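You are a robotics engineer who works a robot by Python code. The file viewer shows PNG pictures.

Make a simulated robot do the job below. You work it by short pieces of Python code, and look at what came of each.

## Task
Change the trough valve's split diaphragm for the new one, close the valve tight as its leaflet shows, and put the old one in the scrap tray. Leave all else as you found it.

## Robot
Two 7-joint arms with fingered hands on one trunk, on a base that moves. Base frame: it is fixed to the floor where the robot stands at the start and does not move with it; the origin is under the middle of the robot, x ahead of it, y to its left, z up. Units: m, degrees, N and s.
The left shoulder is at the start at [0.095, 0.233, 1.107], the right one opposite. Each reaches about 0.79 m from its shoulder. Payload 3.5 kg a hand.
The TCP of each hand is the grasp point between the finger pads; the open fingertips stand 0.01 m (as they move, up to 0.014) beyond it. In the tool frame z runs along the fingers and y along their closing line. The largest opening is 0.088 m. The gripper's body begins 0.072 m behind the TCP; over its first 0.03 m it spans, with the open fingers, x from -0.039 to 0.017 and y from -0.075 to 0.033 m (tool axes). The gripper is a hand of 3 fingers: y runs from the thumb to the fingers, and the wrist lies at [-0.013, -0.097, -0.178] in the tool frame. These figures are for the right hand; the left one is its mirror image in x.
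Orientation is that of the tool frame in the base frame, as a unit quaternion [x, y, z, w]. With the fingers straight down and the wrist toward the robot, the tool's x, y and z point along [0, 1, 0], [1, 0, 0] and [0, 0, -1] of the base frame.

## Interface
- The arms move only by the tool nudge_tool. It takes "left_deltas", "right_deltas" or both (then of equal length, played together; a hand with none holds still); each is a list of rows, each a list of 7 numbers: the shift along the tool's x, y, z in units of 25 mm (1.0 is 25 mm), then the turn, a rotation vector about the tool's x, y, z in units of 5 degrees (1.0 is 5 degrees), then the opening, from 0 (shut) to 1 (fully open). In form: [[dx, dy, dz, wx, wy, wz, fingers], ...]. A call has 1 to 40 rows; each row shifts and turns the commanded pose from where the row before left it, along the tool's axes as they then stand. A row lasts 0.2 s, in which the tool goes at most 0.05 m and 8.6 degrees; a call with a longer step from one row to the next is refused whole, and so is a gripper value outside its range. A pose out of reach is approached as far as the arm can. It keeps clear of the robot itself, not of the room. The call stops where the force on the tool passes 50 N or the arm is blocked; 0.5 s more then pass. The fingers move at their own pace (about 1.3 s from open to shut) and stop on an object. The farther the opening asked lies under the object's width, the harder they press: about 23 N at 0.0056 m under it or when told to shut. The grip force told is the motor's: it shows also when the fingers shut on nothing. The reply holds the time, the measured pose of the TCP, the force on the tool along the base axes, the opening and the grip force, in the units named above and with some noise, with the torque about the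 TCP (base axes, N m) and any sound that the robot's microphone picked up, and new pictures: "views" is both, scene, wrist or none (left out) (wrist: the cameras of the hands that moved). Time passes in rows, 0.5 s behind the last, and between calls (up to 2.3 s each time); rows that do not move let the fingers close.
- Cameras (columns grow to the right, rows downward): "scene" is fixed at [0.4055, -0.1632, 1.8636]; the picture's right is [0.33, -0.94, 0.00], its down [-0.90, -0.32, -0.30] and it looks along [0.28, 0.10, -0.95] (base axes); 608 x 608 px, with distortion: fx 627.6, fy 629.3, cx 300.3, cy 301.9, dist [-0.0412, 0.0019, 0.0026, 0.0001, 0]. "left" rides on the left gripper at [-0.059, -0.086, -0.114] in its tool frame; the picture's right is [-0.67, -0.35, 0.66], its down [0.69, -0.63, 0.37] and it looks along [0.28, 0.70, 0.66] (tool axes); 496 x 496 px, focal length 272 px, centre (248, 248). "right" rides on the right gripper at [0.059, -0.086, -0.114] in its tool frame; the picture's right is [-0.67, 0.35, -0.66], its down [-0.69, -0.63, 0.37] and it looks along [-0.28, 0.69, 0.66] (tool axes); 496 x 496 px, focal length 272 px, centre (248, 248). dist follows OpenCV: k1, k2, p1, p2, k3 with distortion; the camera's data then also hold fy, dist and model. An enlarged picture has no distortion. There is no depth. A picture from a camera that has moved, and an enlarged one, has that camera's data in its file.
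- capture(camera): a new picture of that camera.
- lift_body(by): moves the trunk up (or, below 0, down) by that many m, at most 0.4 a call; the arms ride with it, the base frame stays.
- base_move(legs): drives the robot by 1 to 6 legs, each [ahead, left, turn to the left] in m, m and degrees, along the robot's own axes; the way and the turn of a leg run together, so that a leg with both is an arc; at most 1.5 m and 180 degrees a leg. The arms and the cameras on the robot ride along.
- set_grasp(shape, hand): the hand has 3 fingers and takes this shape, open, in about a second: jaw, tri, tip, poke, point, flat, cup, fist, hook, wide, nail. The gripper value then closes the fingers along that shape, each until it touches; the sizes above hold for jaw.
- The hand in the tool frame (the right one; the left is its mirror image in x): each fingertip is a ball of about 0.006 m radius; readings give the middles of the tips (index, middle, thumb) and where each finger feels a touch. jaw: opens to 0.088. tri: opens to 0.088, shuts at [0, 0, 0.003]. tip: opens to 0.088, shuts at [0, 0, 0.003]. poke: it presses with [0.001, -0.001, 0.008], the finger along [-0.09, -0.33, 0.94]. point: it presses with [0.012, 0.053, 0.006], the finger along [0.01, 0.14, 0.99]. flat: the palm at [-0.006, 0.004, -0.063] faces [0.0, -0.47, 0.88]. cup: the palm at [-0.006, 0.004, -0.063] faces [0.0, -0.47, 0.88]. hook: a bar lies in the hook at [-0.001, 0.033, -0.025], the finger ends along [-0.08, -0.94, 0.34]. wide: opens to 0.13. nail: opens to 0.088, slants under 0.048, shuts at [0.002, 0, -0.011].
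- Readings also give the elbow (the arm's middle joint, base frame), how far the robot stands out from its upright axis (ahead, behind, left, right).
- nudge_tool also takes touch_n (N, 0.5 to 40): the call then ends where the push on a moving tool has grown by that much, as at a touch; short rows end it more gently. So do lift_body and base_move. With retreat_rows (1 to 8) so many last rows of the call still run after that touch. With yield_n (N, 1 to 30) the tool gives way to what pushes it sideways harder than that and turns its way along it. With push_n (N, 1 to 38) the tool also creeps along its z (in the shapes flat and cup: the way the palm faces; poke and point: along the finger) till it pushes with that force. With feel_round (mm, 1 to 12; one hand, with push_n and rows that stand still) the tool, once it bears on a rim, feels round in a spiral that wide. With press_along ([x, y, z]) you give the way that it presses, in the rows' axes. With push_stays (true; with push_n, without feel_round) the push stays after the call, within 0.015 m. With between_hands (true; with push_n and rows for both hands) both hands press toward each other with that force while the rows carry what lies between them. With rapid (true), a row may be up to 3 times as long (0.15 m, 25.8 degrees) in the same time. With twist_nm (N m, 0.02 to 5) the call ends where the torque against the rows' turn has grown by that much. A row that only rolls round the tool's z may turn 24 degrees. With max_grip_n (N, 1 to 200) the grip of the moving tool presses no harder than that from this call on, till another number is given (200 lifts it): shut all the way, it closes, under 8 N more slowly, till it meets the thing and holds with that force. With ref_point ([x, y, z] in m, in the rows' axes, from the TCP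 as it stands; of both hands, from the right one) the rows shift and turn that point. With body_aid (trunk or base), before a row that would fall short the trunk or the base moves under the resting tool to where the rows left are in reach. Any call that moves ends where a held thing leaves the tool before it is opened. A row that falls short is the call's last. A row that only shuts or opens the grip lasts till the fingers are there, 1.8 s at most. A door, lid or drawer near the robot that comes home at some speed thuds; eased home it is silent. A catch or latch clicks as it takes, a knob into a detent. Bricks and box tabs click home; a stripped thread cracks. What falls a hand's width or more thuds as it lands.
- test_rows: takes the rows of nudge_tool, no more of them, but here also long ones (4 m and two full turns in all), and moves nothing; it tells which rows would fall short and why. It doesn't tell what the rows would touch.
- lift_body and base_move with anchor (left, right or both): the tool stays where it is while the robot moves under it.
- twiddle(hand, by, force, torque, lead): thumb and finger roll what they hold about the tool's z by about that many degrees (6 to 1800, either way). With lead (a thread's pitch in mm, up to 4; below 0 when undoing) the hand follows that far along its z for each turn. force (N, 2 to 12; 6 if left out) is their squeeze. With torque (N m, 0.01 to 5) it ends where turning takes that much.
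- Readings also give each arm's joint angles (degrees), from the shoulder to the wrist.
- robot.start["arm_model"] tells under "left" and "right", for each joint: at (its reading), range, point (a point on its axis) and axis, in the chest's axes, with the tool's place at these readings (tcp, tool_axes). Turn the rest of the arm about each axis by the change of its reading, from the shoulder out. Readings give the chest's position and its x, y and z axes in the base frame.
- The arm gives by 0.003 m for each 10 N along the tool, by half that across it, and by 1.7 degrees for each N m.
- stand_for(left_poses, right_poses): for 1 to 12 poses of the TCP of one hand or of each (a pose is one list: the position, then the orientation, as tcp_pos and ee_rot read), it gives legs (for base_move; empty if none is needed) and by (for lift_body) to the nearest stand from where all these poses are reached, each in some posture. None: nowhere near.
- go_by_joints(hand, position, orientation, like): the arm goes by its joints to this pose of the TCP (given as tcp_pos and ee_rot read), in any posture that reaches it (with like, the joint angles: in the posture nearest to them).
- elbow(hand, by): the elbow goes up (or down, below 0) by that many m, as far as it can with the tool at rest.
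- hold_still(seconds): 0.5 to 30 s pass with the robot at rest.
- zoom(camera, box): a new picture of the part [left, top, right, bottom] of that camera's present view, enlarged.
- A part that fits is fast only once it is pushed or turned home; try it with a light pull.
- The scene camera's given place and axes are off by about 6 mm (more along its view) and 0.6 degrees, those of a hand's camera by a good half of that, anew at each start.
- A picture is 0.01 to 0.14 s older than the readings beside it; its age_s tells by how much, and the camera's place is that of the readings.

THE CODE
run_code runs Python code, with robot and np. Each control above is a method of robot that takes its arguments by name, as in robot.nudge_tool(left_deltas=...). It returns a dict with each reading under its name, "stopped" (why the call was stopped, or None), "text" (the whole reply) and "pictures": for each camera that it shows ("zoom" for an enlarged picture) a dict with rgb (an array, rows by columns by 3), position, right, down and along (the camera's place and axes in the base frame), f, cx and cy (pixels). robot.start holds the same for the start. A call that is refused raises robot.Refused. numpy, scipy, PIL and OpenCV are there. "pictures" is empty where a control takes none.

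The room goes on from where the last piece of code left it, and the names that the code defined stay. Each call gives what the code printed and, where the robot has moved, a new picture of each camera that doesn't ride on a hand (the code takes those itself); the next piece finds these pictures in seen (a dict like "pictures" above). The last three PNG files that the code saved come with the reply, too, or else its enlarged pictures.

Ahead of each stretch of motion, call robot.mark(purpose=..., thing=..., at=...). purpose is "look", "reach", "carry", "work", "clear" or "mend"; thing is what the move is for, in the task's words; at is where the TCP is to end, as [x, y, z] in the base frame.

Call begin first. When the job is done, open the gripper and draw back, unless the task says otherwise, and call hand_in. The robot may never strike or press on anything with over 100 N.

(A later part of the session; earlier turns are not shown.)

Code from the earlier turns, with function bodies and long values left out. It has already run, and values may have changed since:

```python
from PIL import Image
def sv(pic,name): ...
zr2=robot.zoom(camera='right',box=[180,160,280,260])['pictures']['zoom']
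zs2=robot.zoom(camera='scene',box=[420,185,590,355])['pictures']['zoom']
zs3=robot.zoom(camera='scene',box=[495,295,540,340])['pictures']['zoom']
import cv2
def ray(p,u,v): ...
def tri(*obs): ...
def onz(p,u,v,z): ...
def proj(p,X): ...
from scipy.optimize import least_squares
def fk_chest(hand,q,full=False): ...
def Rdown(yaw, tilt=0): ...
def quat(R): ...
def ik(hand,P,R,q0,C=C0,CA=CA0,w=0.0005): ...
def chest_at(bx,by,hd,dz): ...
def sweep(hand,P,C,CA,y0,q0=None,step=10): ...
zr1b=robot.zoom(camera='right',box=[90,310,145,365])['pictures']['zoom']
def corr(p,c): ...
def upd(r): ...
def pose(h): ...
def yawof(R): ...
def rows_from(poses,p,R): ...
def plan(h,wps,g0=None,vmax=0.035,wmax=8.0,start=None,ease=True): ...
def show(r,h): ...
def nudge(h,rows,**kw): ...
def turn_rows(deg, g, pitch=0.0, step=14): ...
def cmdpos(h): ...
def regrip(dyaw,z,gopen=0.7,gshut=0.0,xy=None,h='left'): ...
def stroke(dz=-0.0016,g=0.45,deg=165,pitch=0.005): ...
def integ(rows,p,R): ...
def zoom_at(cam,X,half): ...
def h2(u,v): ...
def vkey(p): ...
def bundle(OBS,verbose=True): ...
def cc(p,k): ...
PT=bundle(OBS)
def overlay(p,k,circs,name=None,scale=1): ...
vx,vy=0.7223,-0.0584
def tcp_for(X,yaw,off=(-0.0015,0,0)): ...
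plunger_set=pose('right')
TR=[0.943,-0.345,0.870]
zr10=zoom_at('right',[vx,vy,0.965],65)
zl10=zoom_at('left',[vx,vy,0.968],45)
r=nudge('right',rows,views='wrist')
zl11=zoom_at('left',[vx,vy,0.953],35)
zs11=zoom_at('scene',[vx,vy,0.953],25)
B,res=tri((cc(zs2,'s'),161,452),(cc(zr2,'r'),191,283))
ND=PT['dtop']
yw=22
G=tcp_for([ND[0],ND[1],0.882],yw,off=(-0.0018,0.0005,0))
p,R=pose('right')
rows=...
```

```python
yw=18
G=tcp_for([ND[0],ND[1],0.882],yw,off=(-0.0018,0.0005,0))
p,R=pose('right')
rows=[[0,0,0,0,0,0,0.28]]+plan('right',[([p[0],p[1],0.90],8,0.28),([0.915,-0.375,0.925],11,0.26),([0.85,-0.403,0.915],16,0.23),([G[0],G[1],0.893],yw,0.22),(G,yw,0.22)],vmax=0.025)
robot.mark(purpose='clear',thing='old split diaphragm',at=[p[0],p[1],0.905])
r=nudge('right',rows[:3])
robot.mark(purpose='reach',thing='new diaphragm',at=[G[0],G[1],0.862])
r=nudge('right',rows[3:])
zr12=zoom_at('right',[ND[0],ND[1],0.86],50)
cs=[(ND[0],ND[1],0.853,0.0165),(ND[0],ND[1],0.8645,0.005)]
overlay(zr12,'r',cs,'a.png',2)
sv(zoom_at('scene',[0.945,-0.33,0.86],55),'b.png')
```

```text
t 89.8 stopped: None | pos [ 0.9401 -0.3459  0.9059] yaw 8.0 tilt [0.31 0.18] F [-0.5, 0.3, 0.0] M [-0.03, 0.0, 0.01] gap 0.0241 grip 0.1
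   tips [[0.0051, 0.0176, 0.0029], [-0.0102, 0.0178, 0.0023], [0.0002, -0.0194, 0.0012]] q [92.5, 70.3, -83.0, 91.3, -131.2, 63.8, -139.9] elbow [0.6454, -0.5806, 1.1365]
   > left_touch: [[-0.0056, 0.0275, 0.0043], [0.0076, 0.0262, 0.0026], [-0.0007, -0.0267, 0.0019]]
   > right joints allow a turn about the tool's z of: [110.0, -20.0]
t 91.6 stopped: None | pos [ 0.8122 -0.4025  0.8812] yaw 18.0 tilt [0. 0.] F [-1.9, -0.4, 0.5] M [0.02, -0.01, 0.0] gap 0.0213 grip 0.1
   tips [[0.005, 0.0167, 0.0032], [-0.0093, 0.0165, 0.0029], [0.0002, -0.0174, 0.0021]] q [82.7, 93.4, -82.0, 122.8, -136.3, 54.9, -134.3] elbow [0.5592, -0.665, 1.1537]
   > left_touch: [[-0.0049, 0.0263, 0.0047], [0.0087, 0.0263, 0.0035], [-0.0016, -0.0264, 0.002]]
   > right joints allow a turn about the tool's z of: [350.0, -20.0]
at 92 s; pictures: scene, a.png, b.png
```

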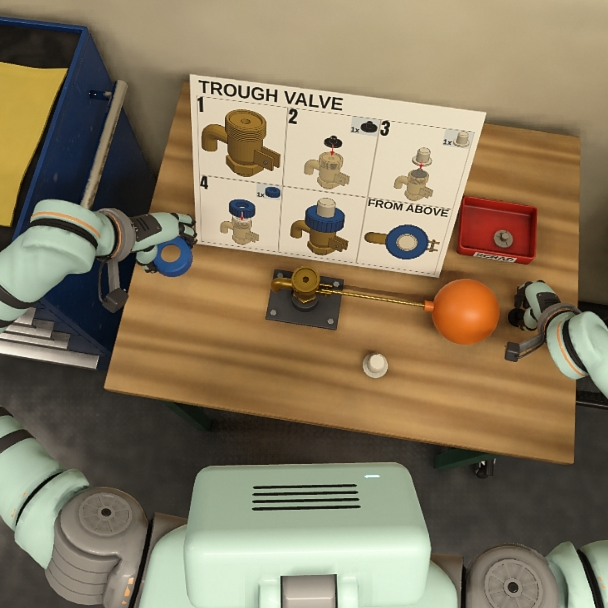

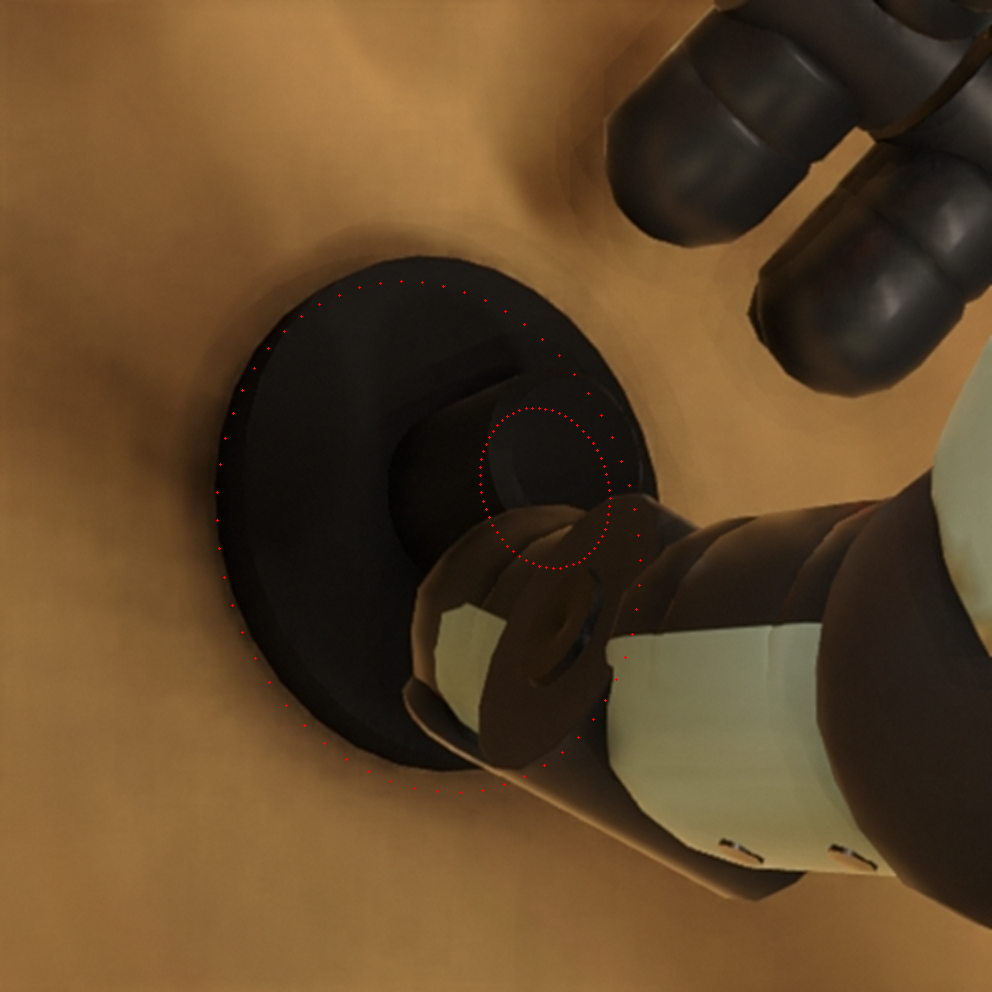

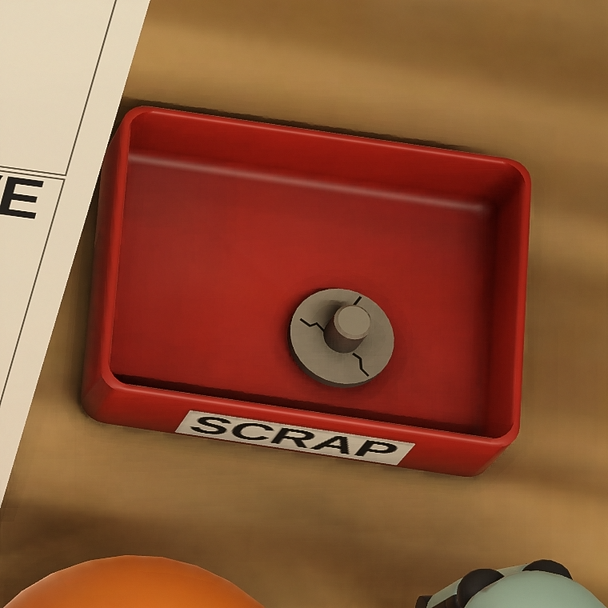

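```python
q=cc(zr12,'r')
a=onz(q,*h2(453,512),0.8532); b=onz(q,*h2(570,462),0.865); print(a,b)
print(tri((q,)+h2(570,462),(cc(zs3,'s'),343,276),(cc(zr1b,'r'),279,234)))
print(tri((q,)+h2(453,512),(cc(zs3,'s'),311,300),(cc(zr1b,'r'),252,246)))
p,R=pose('right'); print(R.T@(a-p),R.T@(b-p))
im=overlay(zr12,'r',[(a[0],a[1],0.8532,0.0165),(a[0],a[1],0.8502,0.0165),(a[0],a[1],0.865,0.005),(a[0],a[1],0.8532,0.006)],None,2)
Image.fromarray((255*(im/255.)**0.55).astype(np.uint8)).save('a.png')
```

```text
[ 0.8153 -0.4052  0.8532] [ 0.8162 -0.4052  0.865 ]
(array([ 0.8113, -0.404 ,  0.8705]), [0.0004, 0.0007, 0.0006])
(array([ 0.8119, -0.4042,  0.8575]), [0.0002, 0.0005, 0.0004])
[-0.0035  0.0021  0.028 ] [-0.0038  0.0029  0.0162]
at 92 s; pictures: a.png
```

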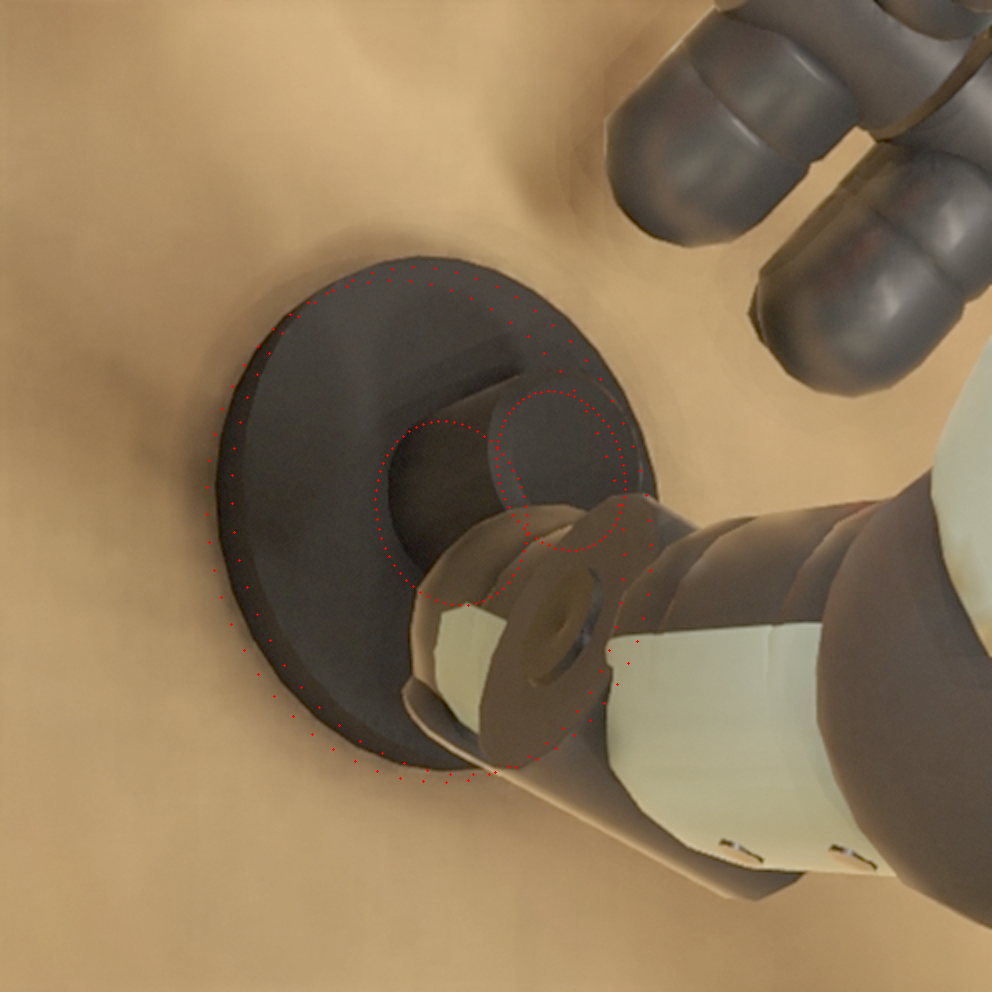

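```python
rows=[[-0.0007/0.025,0.0015/0.025,0.006/0.025,0,0,0,0.21],[-0.0004/0.025,0.0009/0.025,0.006/0.025,0,0,0,0.21],[0,0,0.004/0.025,0,0,0,0.21],[0,0,0.003/0.025,0,0,0,0.21]]
r=nudge('right',rows,touch_n=2.5)
if not r['stopped']:
    r=nudge('right',[[0,0,0,0,0,0,0.0]]*3,max_grip_n=6)
zr13=zoom_at('right',[ND[0],ND[1],0.86],50)
Image.fromarray((255*(cv2.resize(zr13['rgb'].astype(np.uint8),None,fx=2,fy=2)/255.)**0.55).astype(np.uint8)).save('a.png')
```

```text
t 93.3 stopped: stopped in row 4 (right hand): the force on the tool changed by as much as was asked; the commanded pose now lies on the row's line, as far along as the tool got | pos [ 0.816  -0.4039  0.864 ] yaw 18.0 tilt [0.07 0.09] F [-0.1, -0.3, 1.0] M [0.05, -0.02, 0.01] gap 0.0197 grip 0.1
   tips [[0.0048, 0.0153, 0.0027], [-0.0095, 0.0149, 0.0026], [-0.0004, -0.0165, 0.0022]] q [80.4, 91.7, -82.5, 121.3, -138.9, 53.0, -132.3] elbow [0.5629, -0.6642, 1.145]
   > left_touch: [[-0.0051, 0.0264, 0.0047], [0.0067, 0.0252, 0.0019], [-0.0007, -0.0273, 0.0016]]
   > right_touch: [-, [-0.0059, 0.0123, 0.008], [-0.0027, -0.0166, 0.0095]]
   > right joints allow a turn about the tool's z of: [350.0, -20.0]
   > stopped in row 4 (right hand): the force on the tool changed by as much as was asked; the commanded pose now lies on the row's line, as far along as the tool got
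at 93 s; pictures: scene, a.png
```

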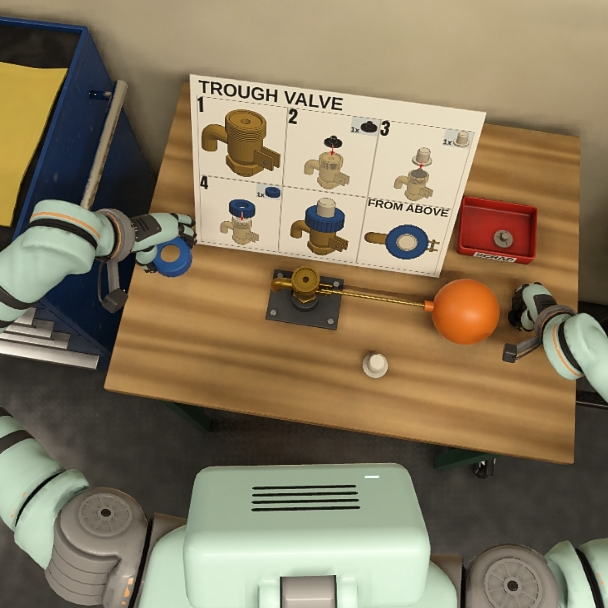

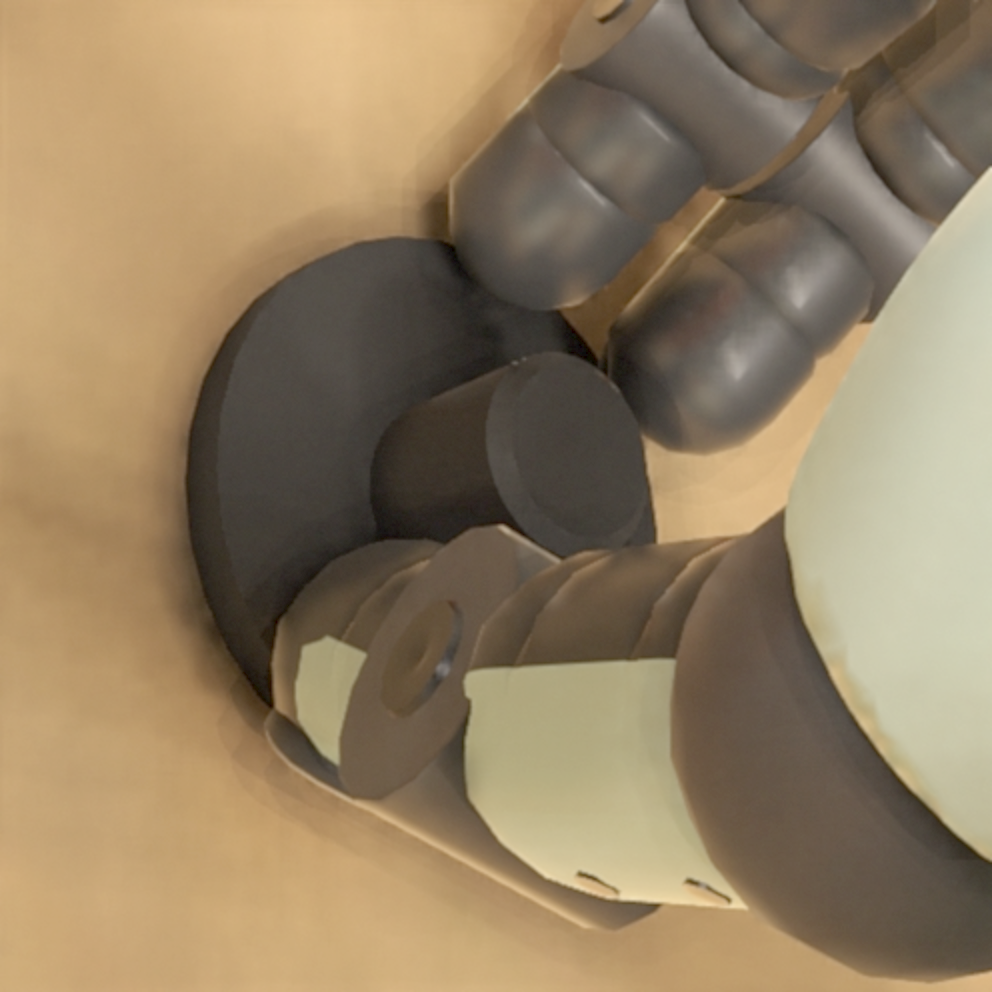

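```python
q=cc(zr13,'r'); p,R=pose('right')
b=onz(q,*h2(577,456),0.8665); print(b,R.T@(b-p))
t=R.T@(b-p)
dx=float(np.clip(t[0]+0.0018,-0.0015,0.0015)); dy=float(np.clip(t[1]-0.0005,-0.0015,0.0015)); print(dx,dy)
r=nudge('right',[[dx/0.025,dy/0.025,-0.0006/0.025,0,0,0,0.21]]+[[0,0,0,0,0,0,0.0]]*3,max_grip_n=6)
zr14=zoom_at('right',[ND[0],ND[1],0.86],50)
def bright(p,name,s=2,g=0.55): Image.fromarray((255*(cv2.resize(p['rgb'].astype(np.uint8),None,fx=s,fy=s,interpolation=cv2.INTER_CUBIC)/255.)**g).astype(np.uint8)).save(name)
bright(zr14,'a.png')
```

```text
[ 0.8149 -0.4047  0.8665] [-0.0004 -0.0013 -0.0025]
0.0013525663022229623 -0.0015
t 95.0 stopped: None | pos [ 0.815  -0.4013  0.8649] yaw 18.0 tilt [0.07 0.09] F [-1.1, 0.1, 0.5] M [-0.02, 0.0, -0.01] gap 0.0053 grip 4.5
   tips [[0.0052, 0.0077, 0.0033], [-0.0104, 0.0082, 0.0037], [0.0004, -0.0102, 0.0018]] q [80.5, 91.9, -82.4, 121.7, -139.0, 53.3, -132.2] elbow [0.5659, -0.6614, 1.1466]
   > left_mean force: [-0.12, 0.02, -0.29]
   > left_touch: [[-0.0037, 0.0271, 0.0029], [0.0067, 0.0262, 0.0029], [0.0, -0.0265, 0.0019]]
   > right_mean force: [0.2, 0.26, 0.71]
   > right_touch: [[0.0023, 0.0047, 0.0025], [-0.007, 0.0046, 0.0039], [-0.001, -0.0053, 0.0033]]
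   > right joints allow a turn about the tool's z of: [350.0, -20.0]
at 95 s; pictures: scene, a.png
```

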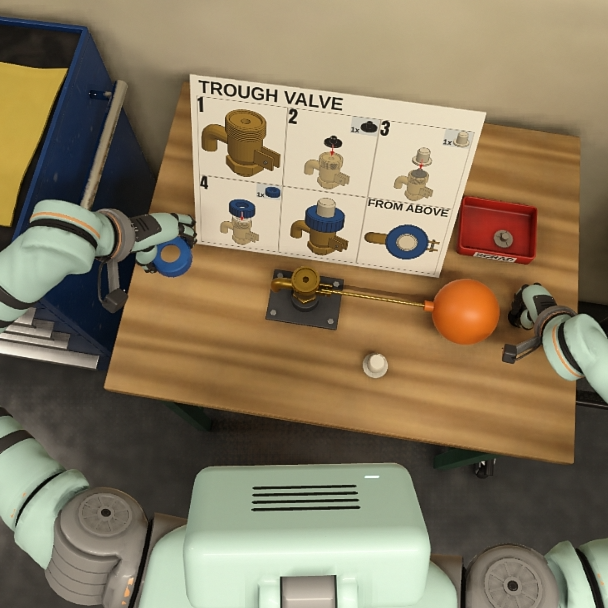

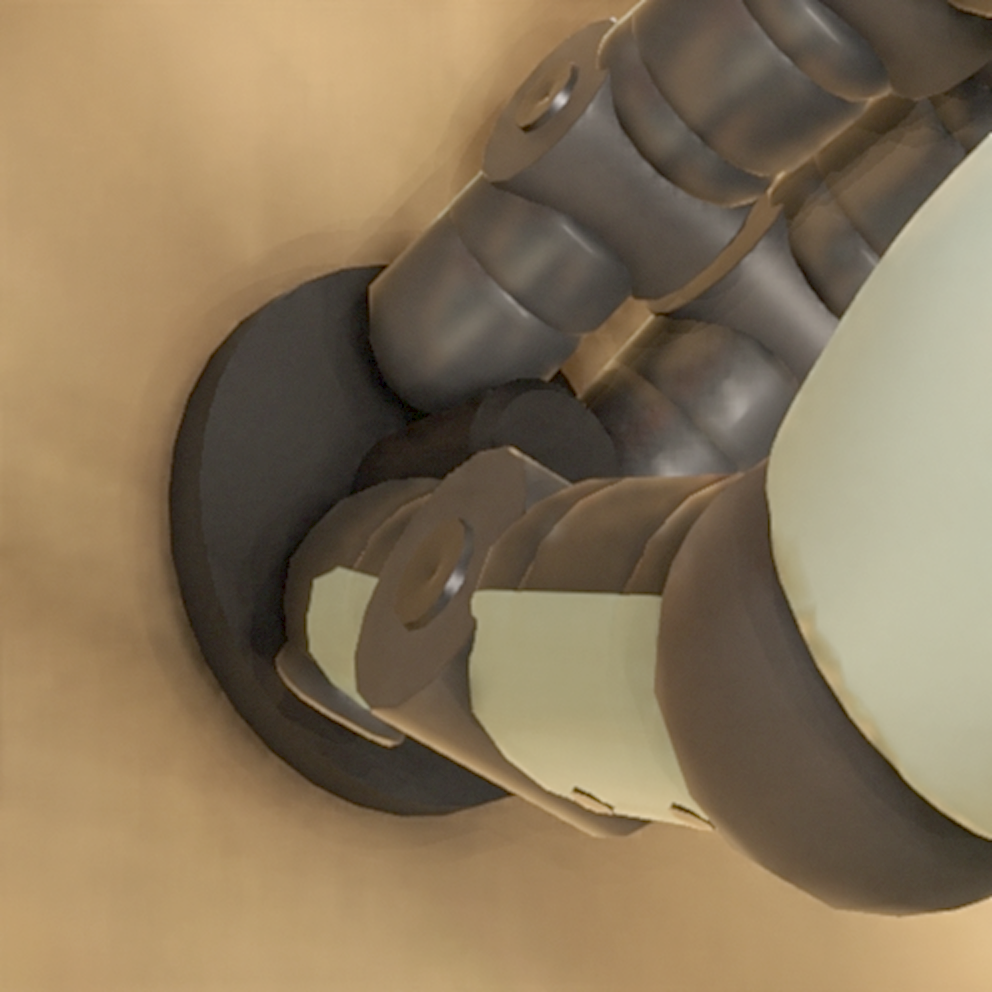

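```python
p,R=pose('right')
G=tcp_for([vx,vy,0.974],15,off=(-0.0018,0.0,0))
pre=[[0,0,-d/0.025,0,0,0,0.0] for d in (0.004,0.008)]
st=integ(pre,p,R)[-1]
rows=pre+plan('right',[([p[0],p[1],0.915],18,0),([0.812,-0.39,0.98],17,0),([0.78,-0.29,1.018],16,0),([0.735,-0.12,1.008],15,0),([G[0],G[1],0.988],15,0),(G,15,0)],vmax=0.03,start=st)
print([round(float(np.linalg.norm(a-[0,0,0.012]-B)),3) for a,b in integ(rows,p,R)])
print(robot.test_rows(right_deltas=rows)['text'])
robot.mark(purpose='carry',thing='new diaphragm',at=[G[0],G[1],0.964])
r=nudge('right',rows)
zr15=zoom_at('right',[vx,vy,0.958],55); zl15=zoom_at('left',[vx,vy,0.96],40)
cs=[(vx,vy,0.9537,0.0177),(vx,vy,0.9537,0.0208),(vx,vy,0.9645,0.0165),(vx,vy,0.9615,0.0165)]
for z_,k,nm in((zr15,'r','a.png'),(zl15,'l','b.png')):
    im=overlay(z_,k,cs,None,2); Image.fromarray((255*(im/255.)**0.6).astype(np.uint8)).save(nm)
```

```text
[0.118, 0.114, 0.107, 0.103, 0.103, 0.106, 0.105, 0.096, 0.092, 0.096, 0.107, 0.126, 0.149, 0.175, 0.2, 0.226, 0.252, 0.264, 0.261]
every row is in reach
right fingertips at the last pose, as now bent (base frame): [[0.727, -0.051, 0.971], [0.731, -0.065, 0.97], [0.711, -0.06, 0.972]]
t 100.0 stopped: None | pos [ 0.7217 -0.057   0.9746] yaw 15.0 tilt [-0.36  0.28] F [0.0, 0.7, 0.0] M [-0.04, 0.0, -0.02] gap 0.007 grip 3.8
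   tips [[0.0048, 0.0072, 0.0031], [-0.0095, 0.0082, 0.0031], [0.0004, -0.0102, 0.0018]] q [114.7, 34.7, -82.1, 105.8, -143.4, 99.9, -114.2] elbow [0.6795, -0.3791, 1.193]
   > left_touch: [[-0.0036, 0.0268, 0.0023], [0.0079, 0.0257, 0.0024], [-0.0001, -0.0263, 0.0022]]
   > right_touch: [[0.0019, 0.0045, 0.0026], [-0.0061, 0.0051, 0.0032], [-0.0005, -0.0059, 0.0029]]
   > right joints allow a turn about the tool's z of: [110.0, -60.0]
at 100 s; pictures: scene, a.png, b.png
```

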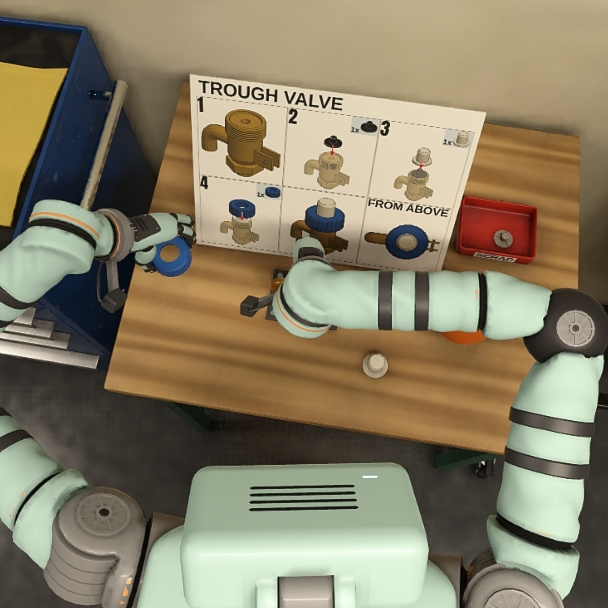

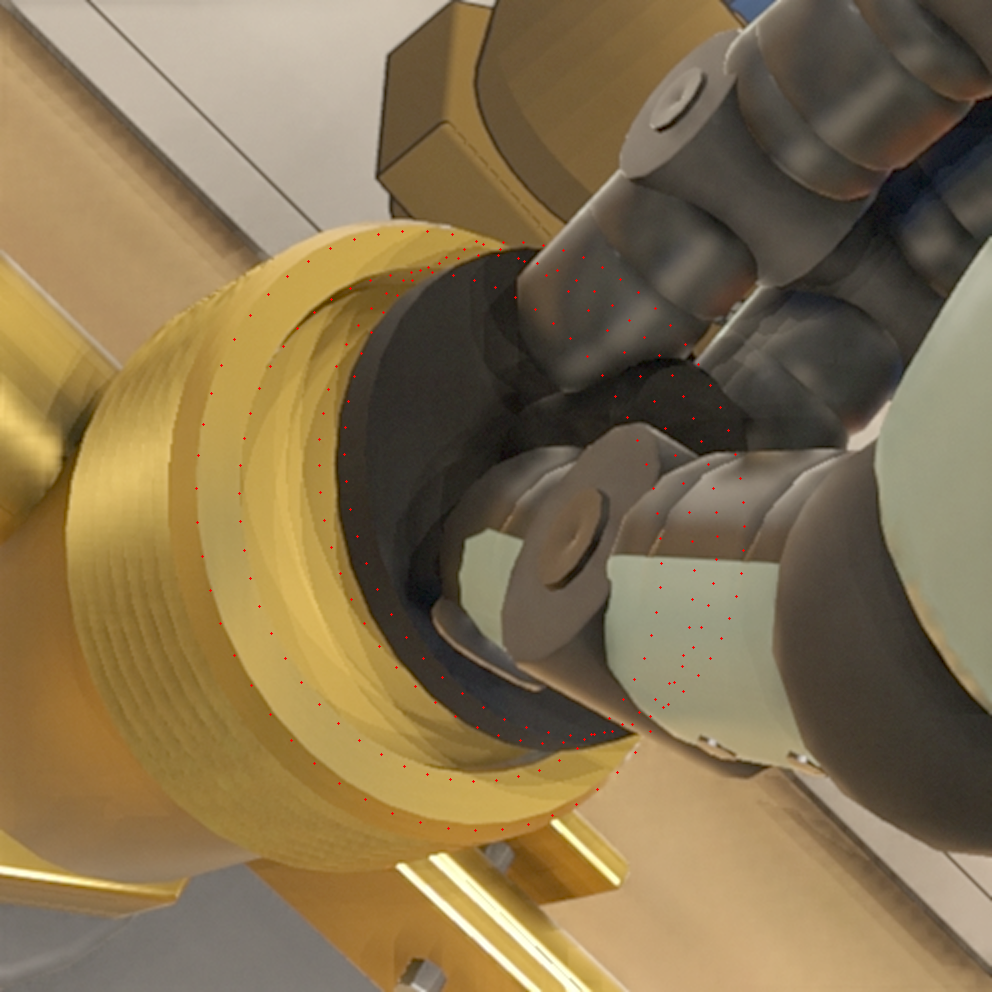

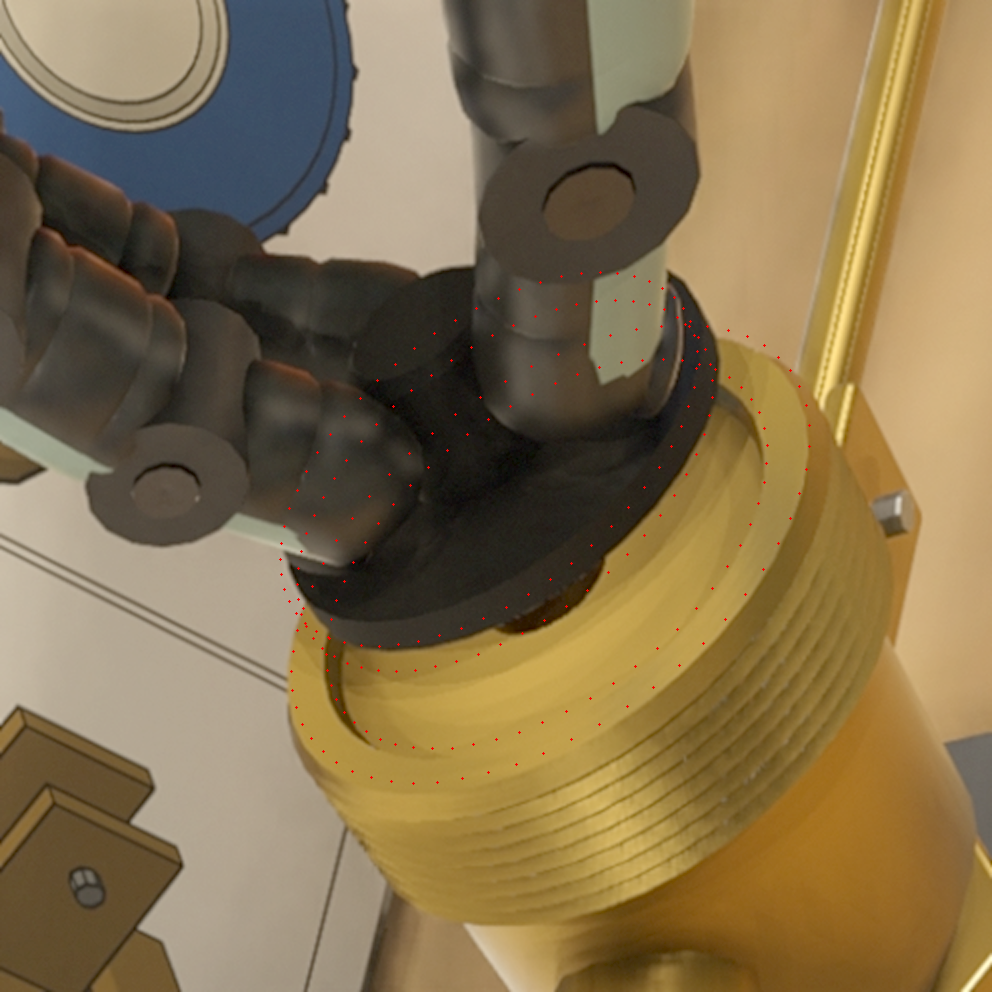

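```python
def circ_res(q,pts,c,r):
    return [np.hypot(*(onz(q,*h2(u,v),c[2])[:2]-c[:2]))-r for u,v in pts]
def fitc(views,c0,r,fixz=False):
    def f(c):
        c=np.r_[c[:2],c0[2]] if fixz else c
        return np.array(sum([circ_res(q,pts,c,r) for q,pts in views],[]))*1000
    s=least_squares(f,c0,x_scale=0.001); return s.x,np.round(s.fun,2)
qr=cc(zr15,'r');ql=cc(zl15,'l')
rimR=[(243,493),(268,370),(330,297),(283,660),(380,755),(470,772)]
rimL=[(326,660),(370,742),(440,750),(540,722),(660,640),(742,545),(764,470),(752,410)]
dR=[(338,480),(347,390),(380,325),(350,570),(400,665),(470,728),(550,751)]
dL=[(335,635),(400,649),(500,629),(605,555),(690,455),(718,370)]
cR,_=fitc([(qr,rimR)],np.array([vx,vy,0.9537]),0.0177,True); print(cR,_)
cL,_=fitc([(ql,rimL)],np.array([vx,vy,0.9537]),0.0177,True); print(cL,_)
for z in (0.961,0.962,0.963,0.964):
    a,ra=fitc([(qr,dR)],np.array([vx,vy,z]),0.0165,True); b,rb=fitc([(ql,dL)],np.array([vx,vy,z]),0.0165,True)
    print(z,(a-cR)[:2]*1000,(b-cL)[:2]*1000,ra,rb)
```

```text
[ 0.7224 -0.0583  0.9537] [-0.29 -0.08  0.04  0.31  0.24 -0.41]
[ 0.7225 -0.0583  0.9537] [-0.18  0.35  0.02 -0.18 -0.31  0.34  0.08 -0.12]
0.961 [ 0.635  -1.4708] [ 0.581  -2.4233] [-0.25  0.02  0.13  0.03  0.07  0.12 -0.07] [ 0.08 -0.15  0.31 -0.26 -0.01  0.13]
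0.962 [ 0.0112 -1.239 ] [-0.2141 -1.5578] [-0.23  0.01  0.07  0.06  0.09  0.11 -0.13] [ 0.03 -0.16  0.33 -0.24 -0.01  0.08]
0.963 [-0.6128 -1.0072] [-1.0092 -0.6922] [-0.21 -0.    0.02  0.09  0.11  0.1  -0.19] [-0.02 -0.16  0.35 -0.22 -0.02  0.03]
0.964 [-1.2369 -0.7753] [-1.8043  0.1733] [-0.19 -0.02 -0.04  0.12  0.13  0.09 -0.24] [-0.07 -0.17  0.37 -0.19 -0.03 -0.02]
at 100 s; pictures: none, as the robot has not moved
```

```python
p,R=pose('right')
d=R.T@np.array([0.0004,0.0011,0])
rows=[[d[0]*0.6/0.025,d[1]*0.6/0.025,0.002/0.025,0,0,0,0],[d[0]*0.4/0.025,d[1]*0.4/0.025,0.002/0.025,0,0,0,0]]+[[0,0,0.0012/0.025,0,0,0,0]]*8
rows=[[float(x) for x in r_] for r_ in rows]
r=nudge('right',rows,touch_n=2.5)
zr16=zoom_at('right',[vx,vy,0.956],55); zl16=zoom_at('left',[vx,vy,0.957],40)
cs=[(vx,vy,0.9537,0.0177),(vx,vy,0.9547,0.0165)]
for z_,k,nm in((zr16,'r','a.png'),(zl16,'l','b.png')):
    im=overlay(z_,k,cs,None,2); Image.fromarray((255*(im/255.)**0.6).astype(np.uint8)).save(nm)
```

```text
t 102.5 stopped: stopped in row 10 (right hand): the force on the tool changed by as much as was asked; the commanded pose now lies on the row's line, as far along as the tool got | pos [ 0.7221 -0.0577  0.9643] yaw 14.8 tilt [-0.43  0.19] F [-0.3, 0.0, -0.9] M [0.0, -0.02, -0.01] gap 0.0059 grip 5.0
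   tips [[0.0049, 0.0085, 0.0031], [-0.0095, 0.0082, 0.0031], [0.001, -0.0086, 0.0022]] q [114.1, 34.3, -82.4, 106.0, -144.3, 99.9, -113.6] elbow [0.6791, -0.376, 1.1893]
   > left_touch: [[-0.004, 0.0263, 0.0027], [0.0079, 0.0269, 0.0029], [-0.0001, -0.0256, 0.0021]]
   > right_touch: [[0.0017, 0.0047, 0.003], [-0.006, 0.0053, 0.0021], [-0.0012, -0.0042, 0.0024]]
   > right joints allow a turn about the tool's z of: [110.0, -60.0]
   > stopped in row 10 (right hand): the force on the tool changed by as much as was asked; the commanded pose now lies on the row's line, as far along as the tool got
at 102 s; pictures: scene, a.png, b.png
```

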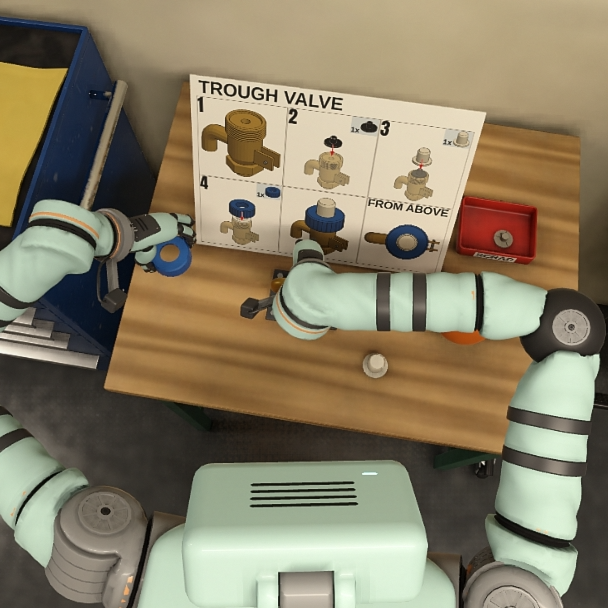

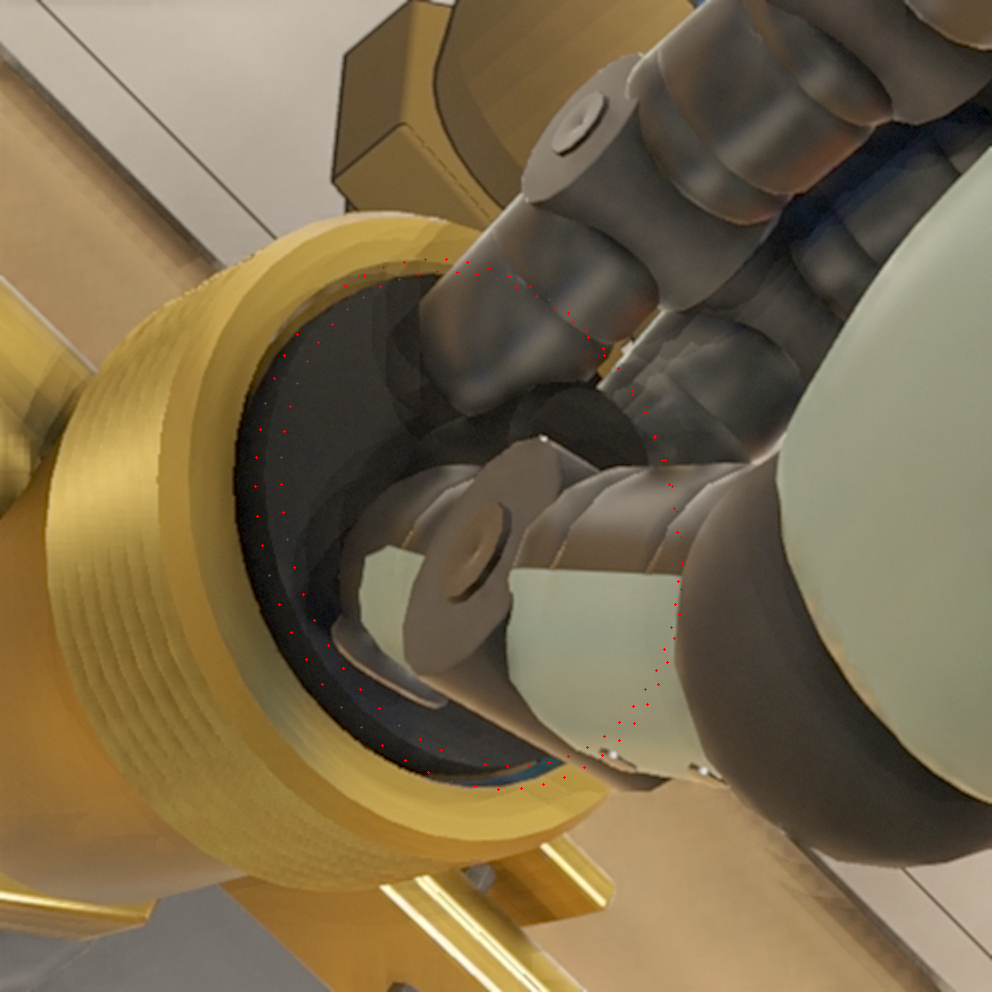

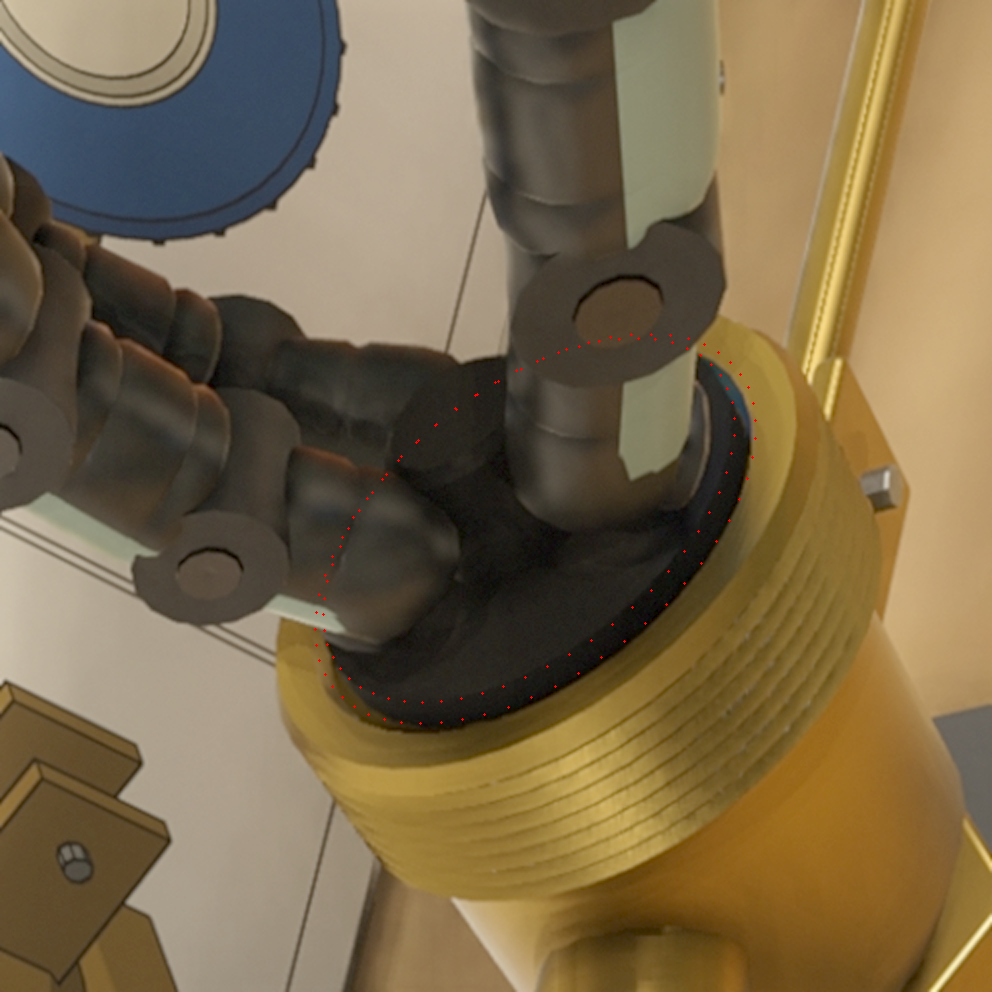

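```python
robot.mark(purpose='work',thing='new diaphragm',at=[0.7221,-0.0577,0.9635])
r=nudge('right',[[0,0,0.0007/0.025,0,0,0,0],[0,0,0.0007/0.025,0,0,0,0],[0,0,0,0,0,0,0],[0,0,0,0,0,0,0]])
zl17=zoom_at('left',[vx,vy,0.957],40); bright(zl17,'a.png',2,0.6)
```

```text
t 103.4 stopped: None | pos [ 0.7218 -0.0574  0.9638] yaw 14.8 tilt [-0.43  0.19] F [0.5, -0.9, 3.4] M [-0.05, -0.02, 0.02] gap 0.007 grip 6.1
   tips [[0.0055, 0.0071, 0.0034], [-0.0095, 0.0082, 0.0031], [0.001, -0.0086, 0.0022]] q [114.1, 34.2, -82.5, 105.9, -144.4, 99.9, -113.4] elbow [0.6805, -0.3738, 1.1843]
   > left_mean force: [-0.03, -0.12, -0.49]
   > left_touch: [[-0.0049, 0.0271, 0.0027], [0.0076, 0.026, 0.0032], [0.0003, -0.0255, 0.0023]]
   > right_mean force: [0.94, -0.99, 3.8]
   > right_touch: [[0.0034, 0.004, 0.0027], [-0.007, 0.0048, 0.0064], [0.0003, -0.0047, 0.0026]]
   > right joints allow a turn about the tool's z of: [110.0, -60.0]
at 103 s; pictures: scene, a.png
```

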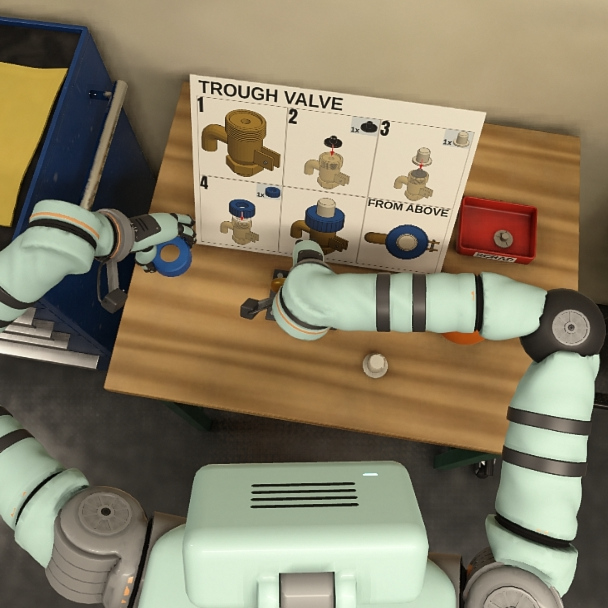

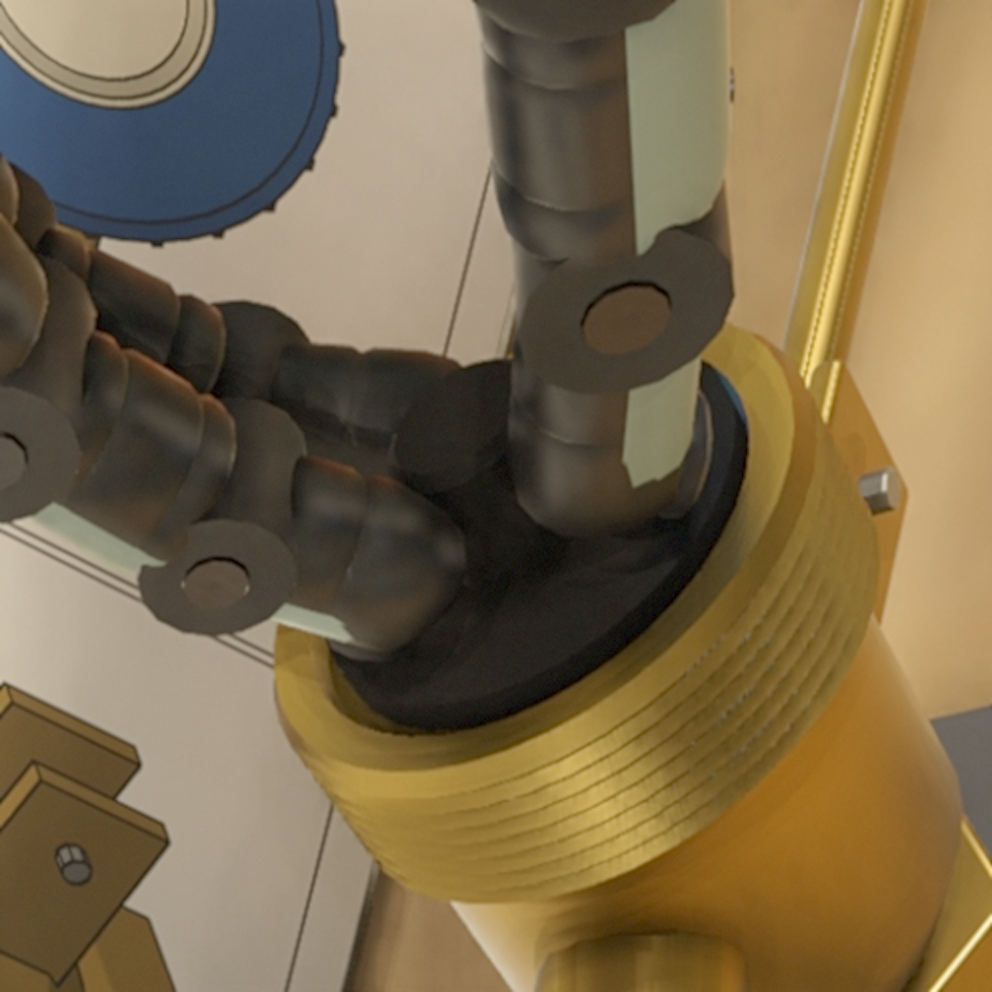

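```python
zs17=zoom_at('scene',[0.656,-0.2,0.87],25); sv(zs17,'c.png')
ps=plunger_set[0]; print(ps, proj(cc(zs17,'s'),[ps[0],ps[1]-0.0015,0.881]))
p,R=pose('right')
pre=[[0,0,-0.0012/0.025,0,0,0,0.0],[0,0,0,0,0,0,0.22],[0,0,-0.006/0.025,0,0,0,0.22],[0,0,-0.012/0.025,0,0,0,0.24]]
st=integ(pre,p,R)[-1]
rows=plan('right',[([0.712,-0.075,0.998],15,0.3),([0.675,-0.15,0.975],15,0.42),([ps[0],ps[1],0.925],15,0.48),([ps[0],ps[1],0.90],15,0.48)],g0=0.24,vmax=0.025,start=st)
for a,b in integ(pre+rows,p,R): print(a)
robot.mark(purpose='clear',thing='new diaphragm',at=list(st[0]))
r=nudge('right',pre)
robot.mark(purpose='reach',thing='white plunger',at=[ps[0],ps[1],0.872])
r=nudge('right',rows)
zl18=zoom_at('left',[vx,vy,0.957],35); zs18=zoom_at('scene',[vx,vy,0.957],25); zr18=zoom_at('right',[ps[0],ps[1],0.868],65)
Image.fromarray(np.hstack([(255*(cv2.resize(z_['rgb'].astype(np.uint8),(608,608))/255.)**0.6).astype(np.uint8) for z_ in (zl18,zs18)])).save('a.png')
overlay(zr18,'r',[(ps[0]+0.0004,ps[1]-0.0015,0.881,0.011),(ps[0]+0.0004,ps[1]-0.0015,0.855,0.02)],'b.png',2)
```

```text
[ 0.6561 -0.1987  0.8713] [320.7059 289.2915]
[ 0.7218 -0.0574  0.965 ]
[ 0.7218 -0.0574  0.965 ]
[ 0.7219 -0.0574  0.971 ]
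[ 0.7219 -0.0575  0.983 ]
[ 0.7153 -0.0689  0.9956]
[ 0.7063 -0.0857  0.9972]
[ 0.6949 -0.108   0.9921]
[ 0.6828 -0.1326  0.9832]
[ 0.6728 -0.1553  0.9722]
[ 0.6634 -0.1792  0.9558]
[ 0.6572 -0.1958  0.9363]
[ 0.6561 -0.1987  0.9175]
[ 0.6561 -0.1987  0.9   ]
t 105.5 stopped: None | pos [ 0.7206 -0.0549  0.982 ] yaw 14.8 tilt [-0.36  0.28] F [-0.2, 0.1, -0.3] M [0.01, 0.02, -0.03] gap 0.0213 grip 0.1
   tips [[0.0055, 0.0173, 0.0035], [-0.0095, 0.0167, 0.003], [-0.0004, -0.0171, 0.0016]] q [115.9, 34.9, -81.6, 105.5, -142.4, 100.5, -114.9] elbow [0.6783, -0.3755, 1.1951]
   > left_touch: [[-0.0039, 0.0272, 0.0027], [0.0081, 0.0261, 0.0033], [-0.0006, -0.0273, 0.0019]]
   > right joints allow a turn about the tool's z of: [100.0, -60.0]
t 107.6 stopped: None | pos [ 0.6565 -0.1994  0.8999] yaw 15.1 tilt [ 0.27 -0.21] F [0.0, -0.4, 0.0] M [-0.03, 0.02, 0.01] gap 0.0408 grip 0.1
   tips [[0.0043, 0.0261, 0.003], [-0.0085, 0.0267, 0.003], [-0.0008, -0.0281, 0.0025]] q [106.5, 53.4, -90.6, 141.6, -159.5, 104.0, -98.9] elbow [0.6818, -0.4864, 1.1685]
   > left_touch: [[-0.0049, 0.0269, 0.0029], [0.0077, 0.0266, 0.0031], [0.0003, -0.0275, 0.0021]]
   > right joints allow a turn about the tool's z of: [310.0, -70.0]
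at 108 s; pictures: scene, c.png, a.png, b.png
```

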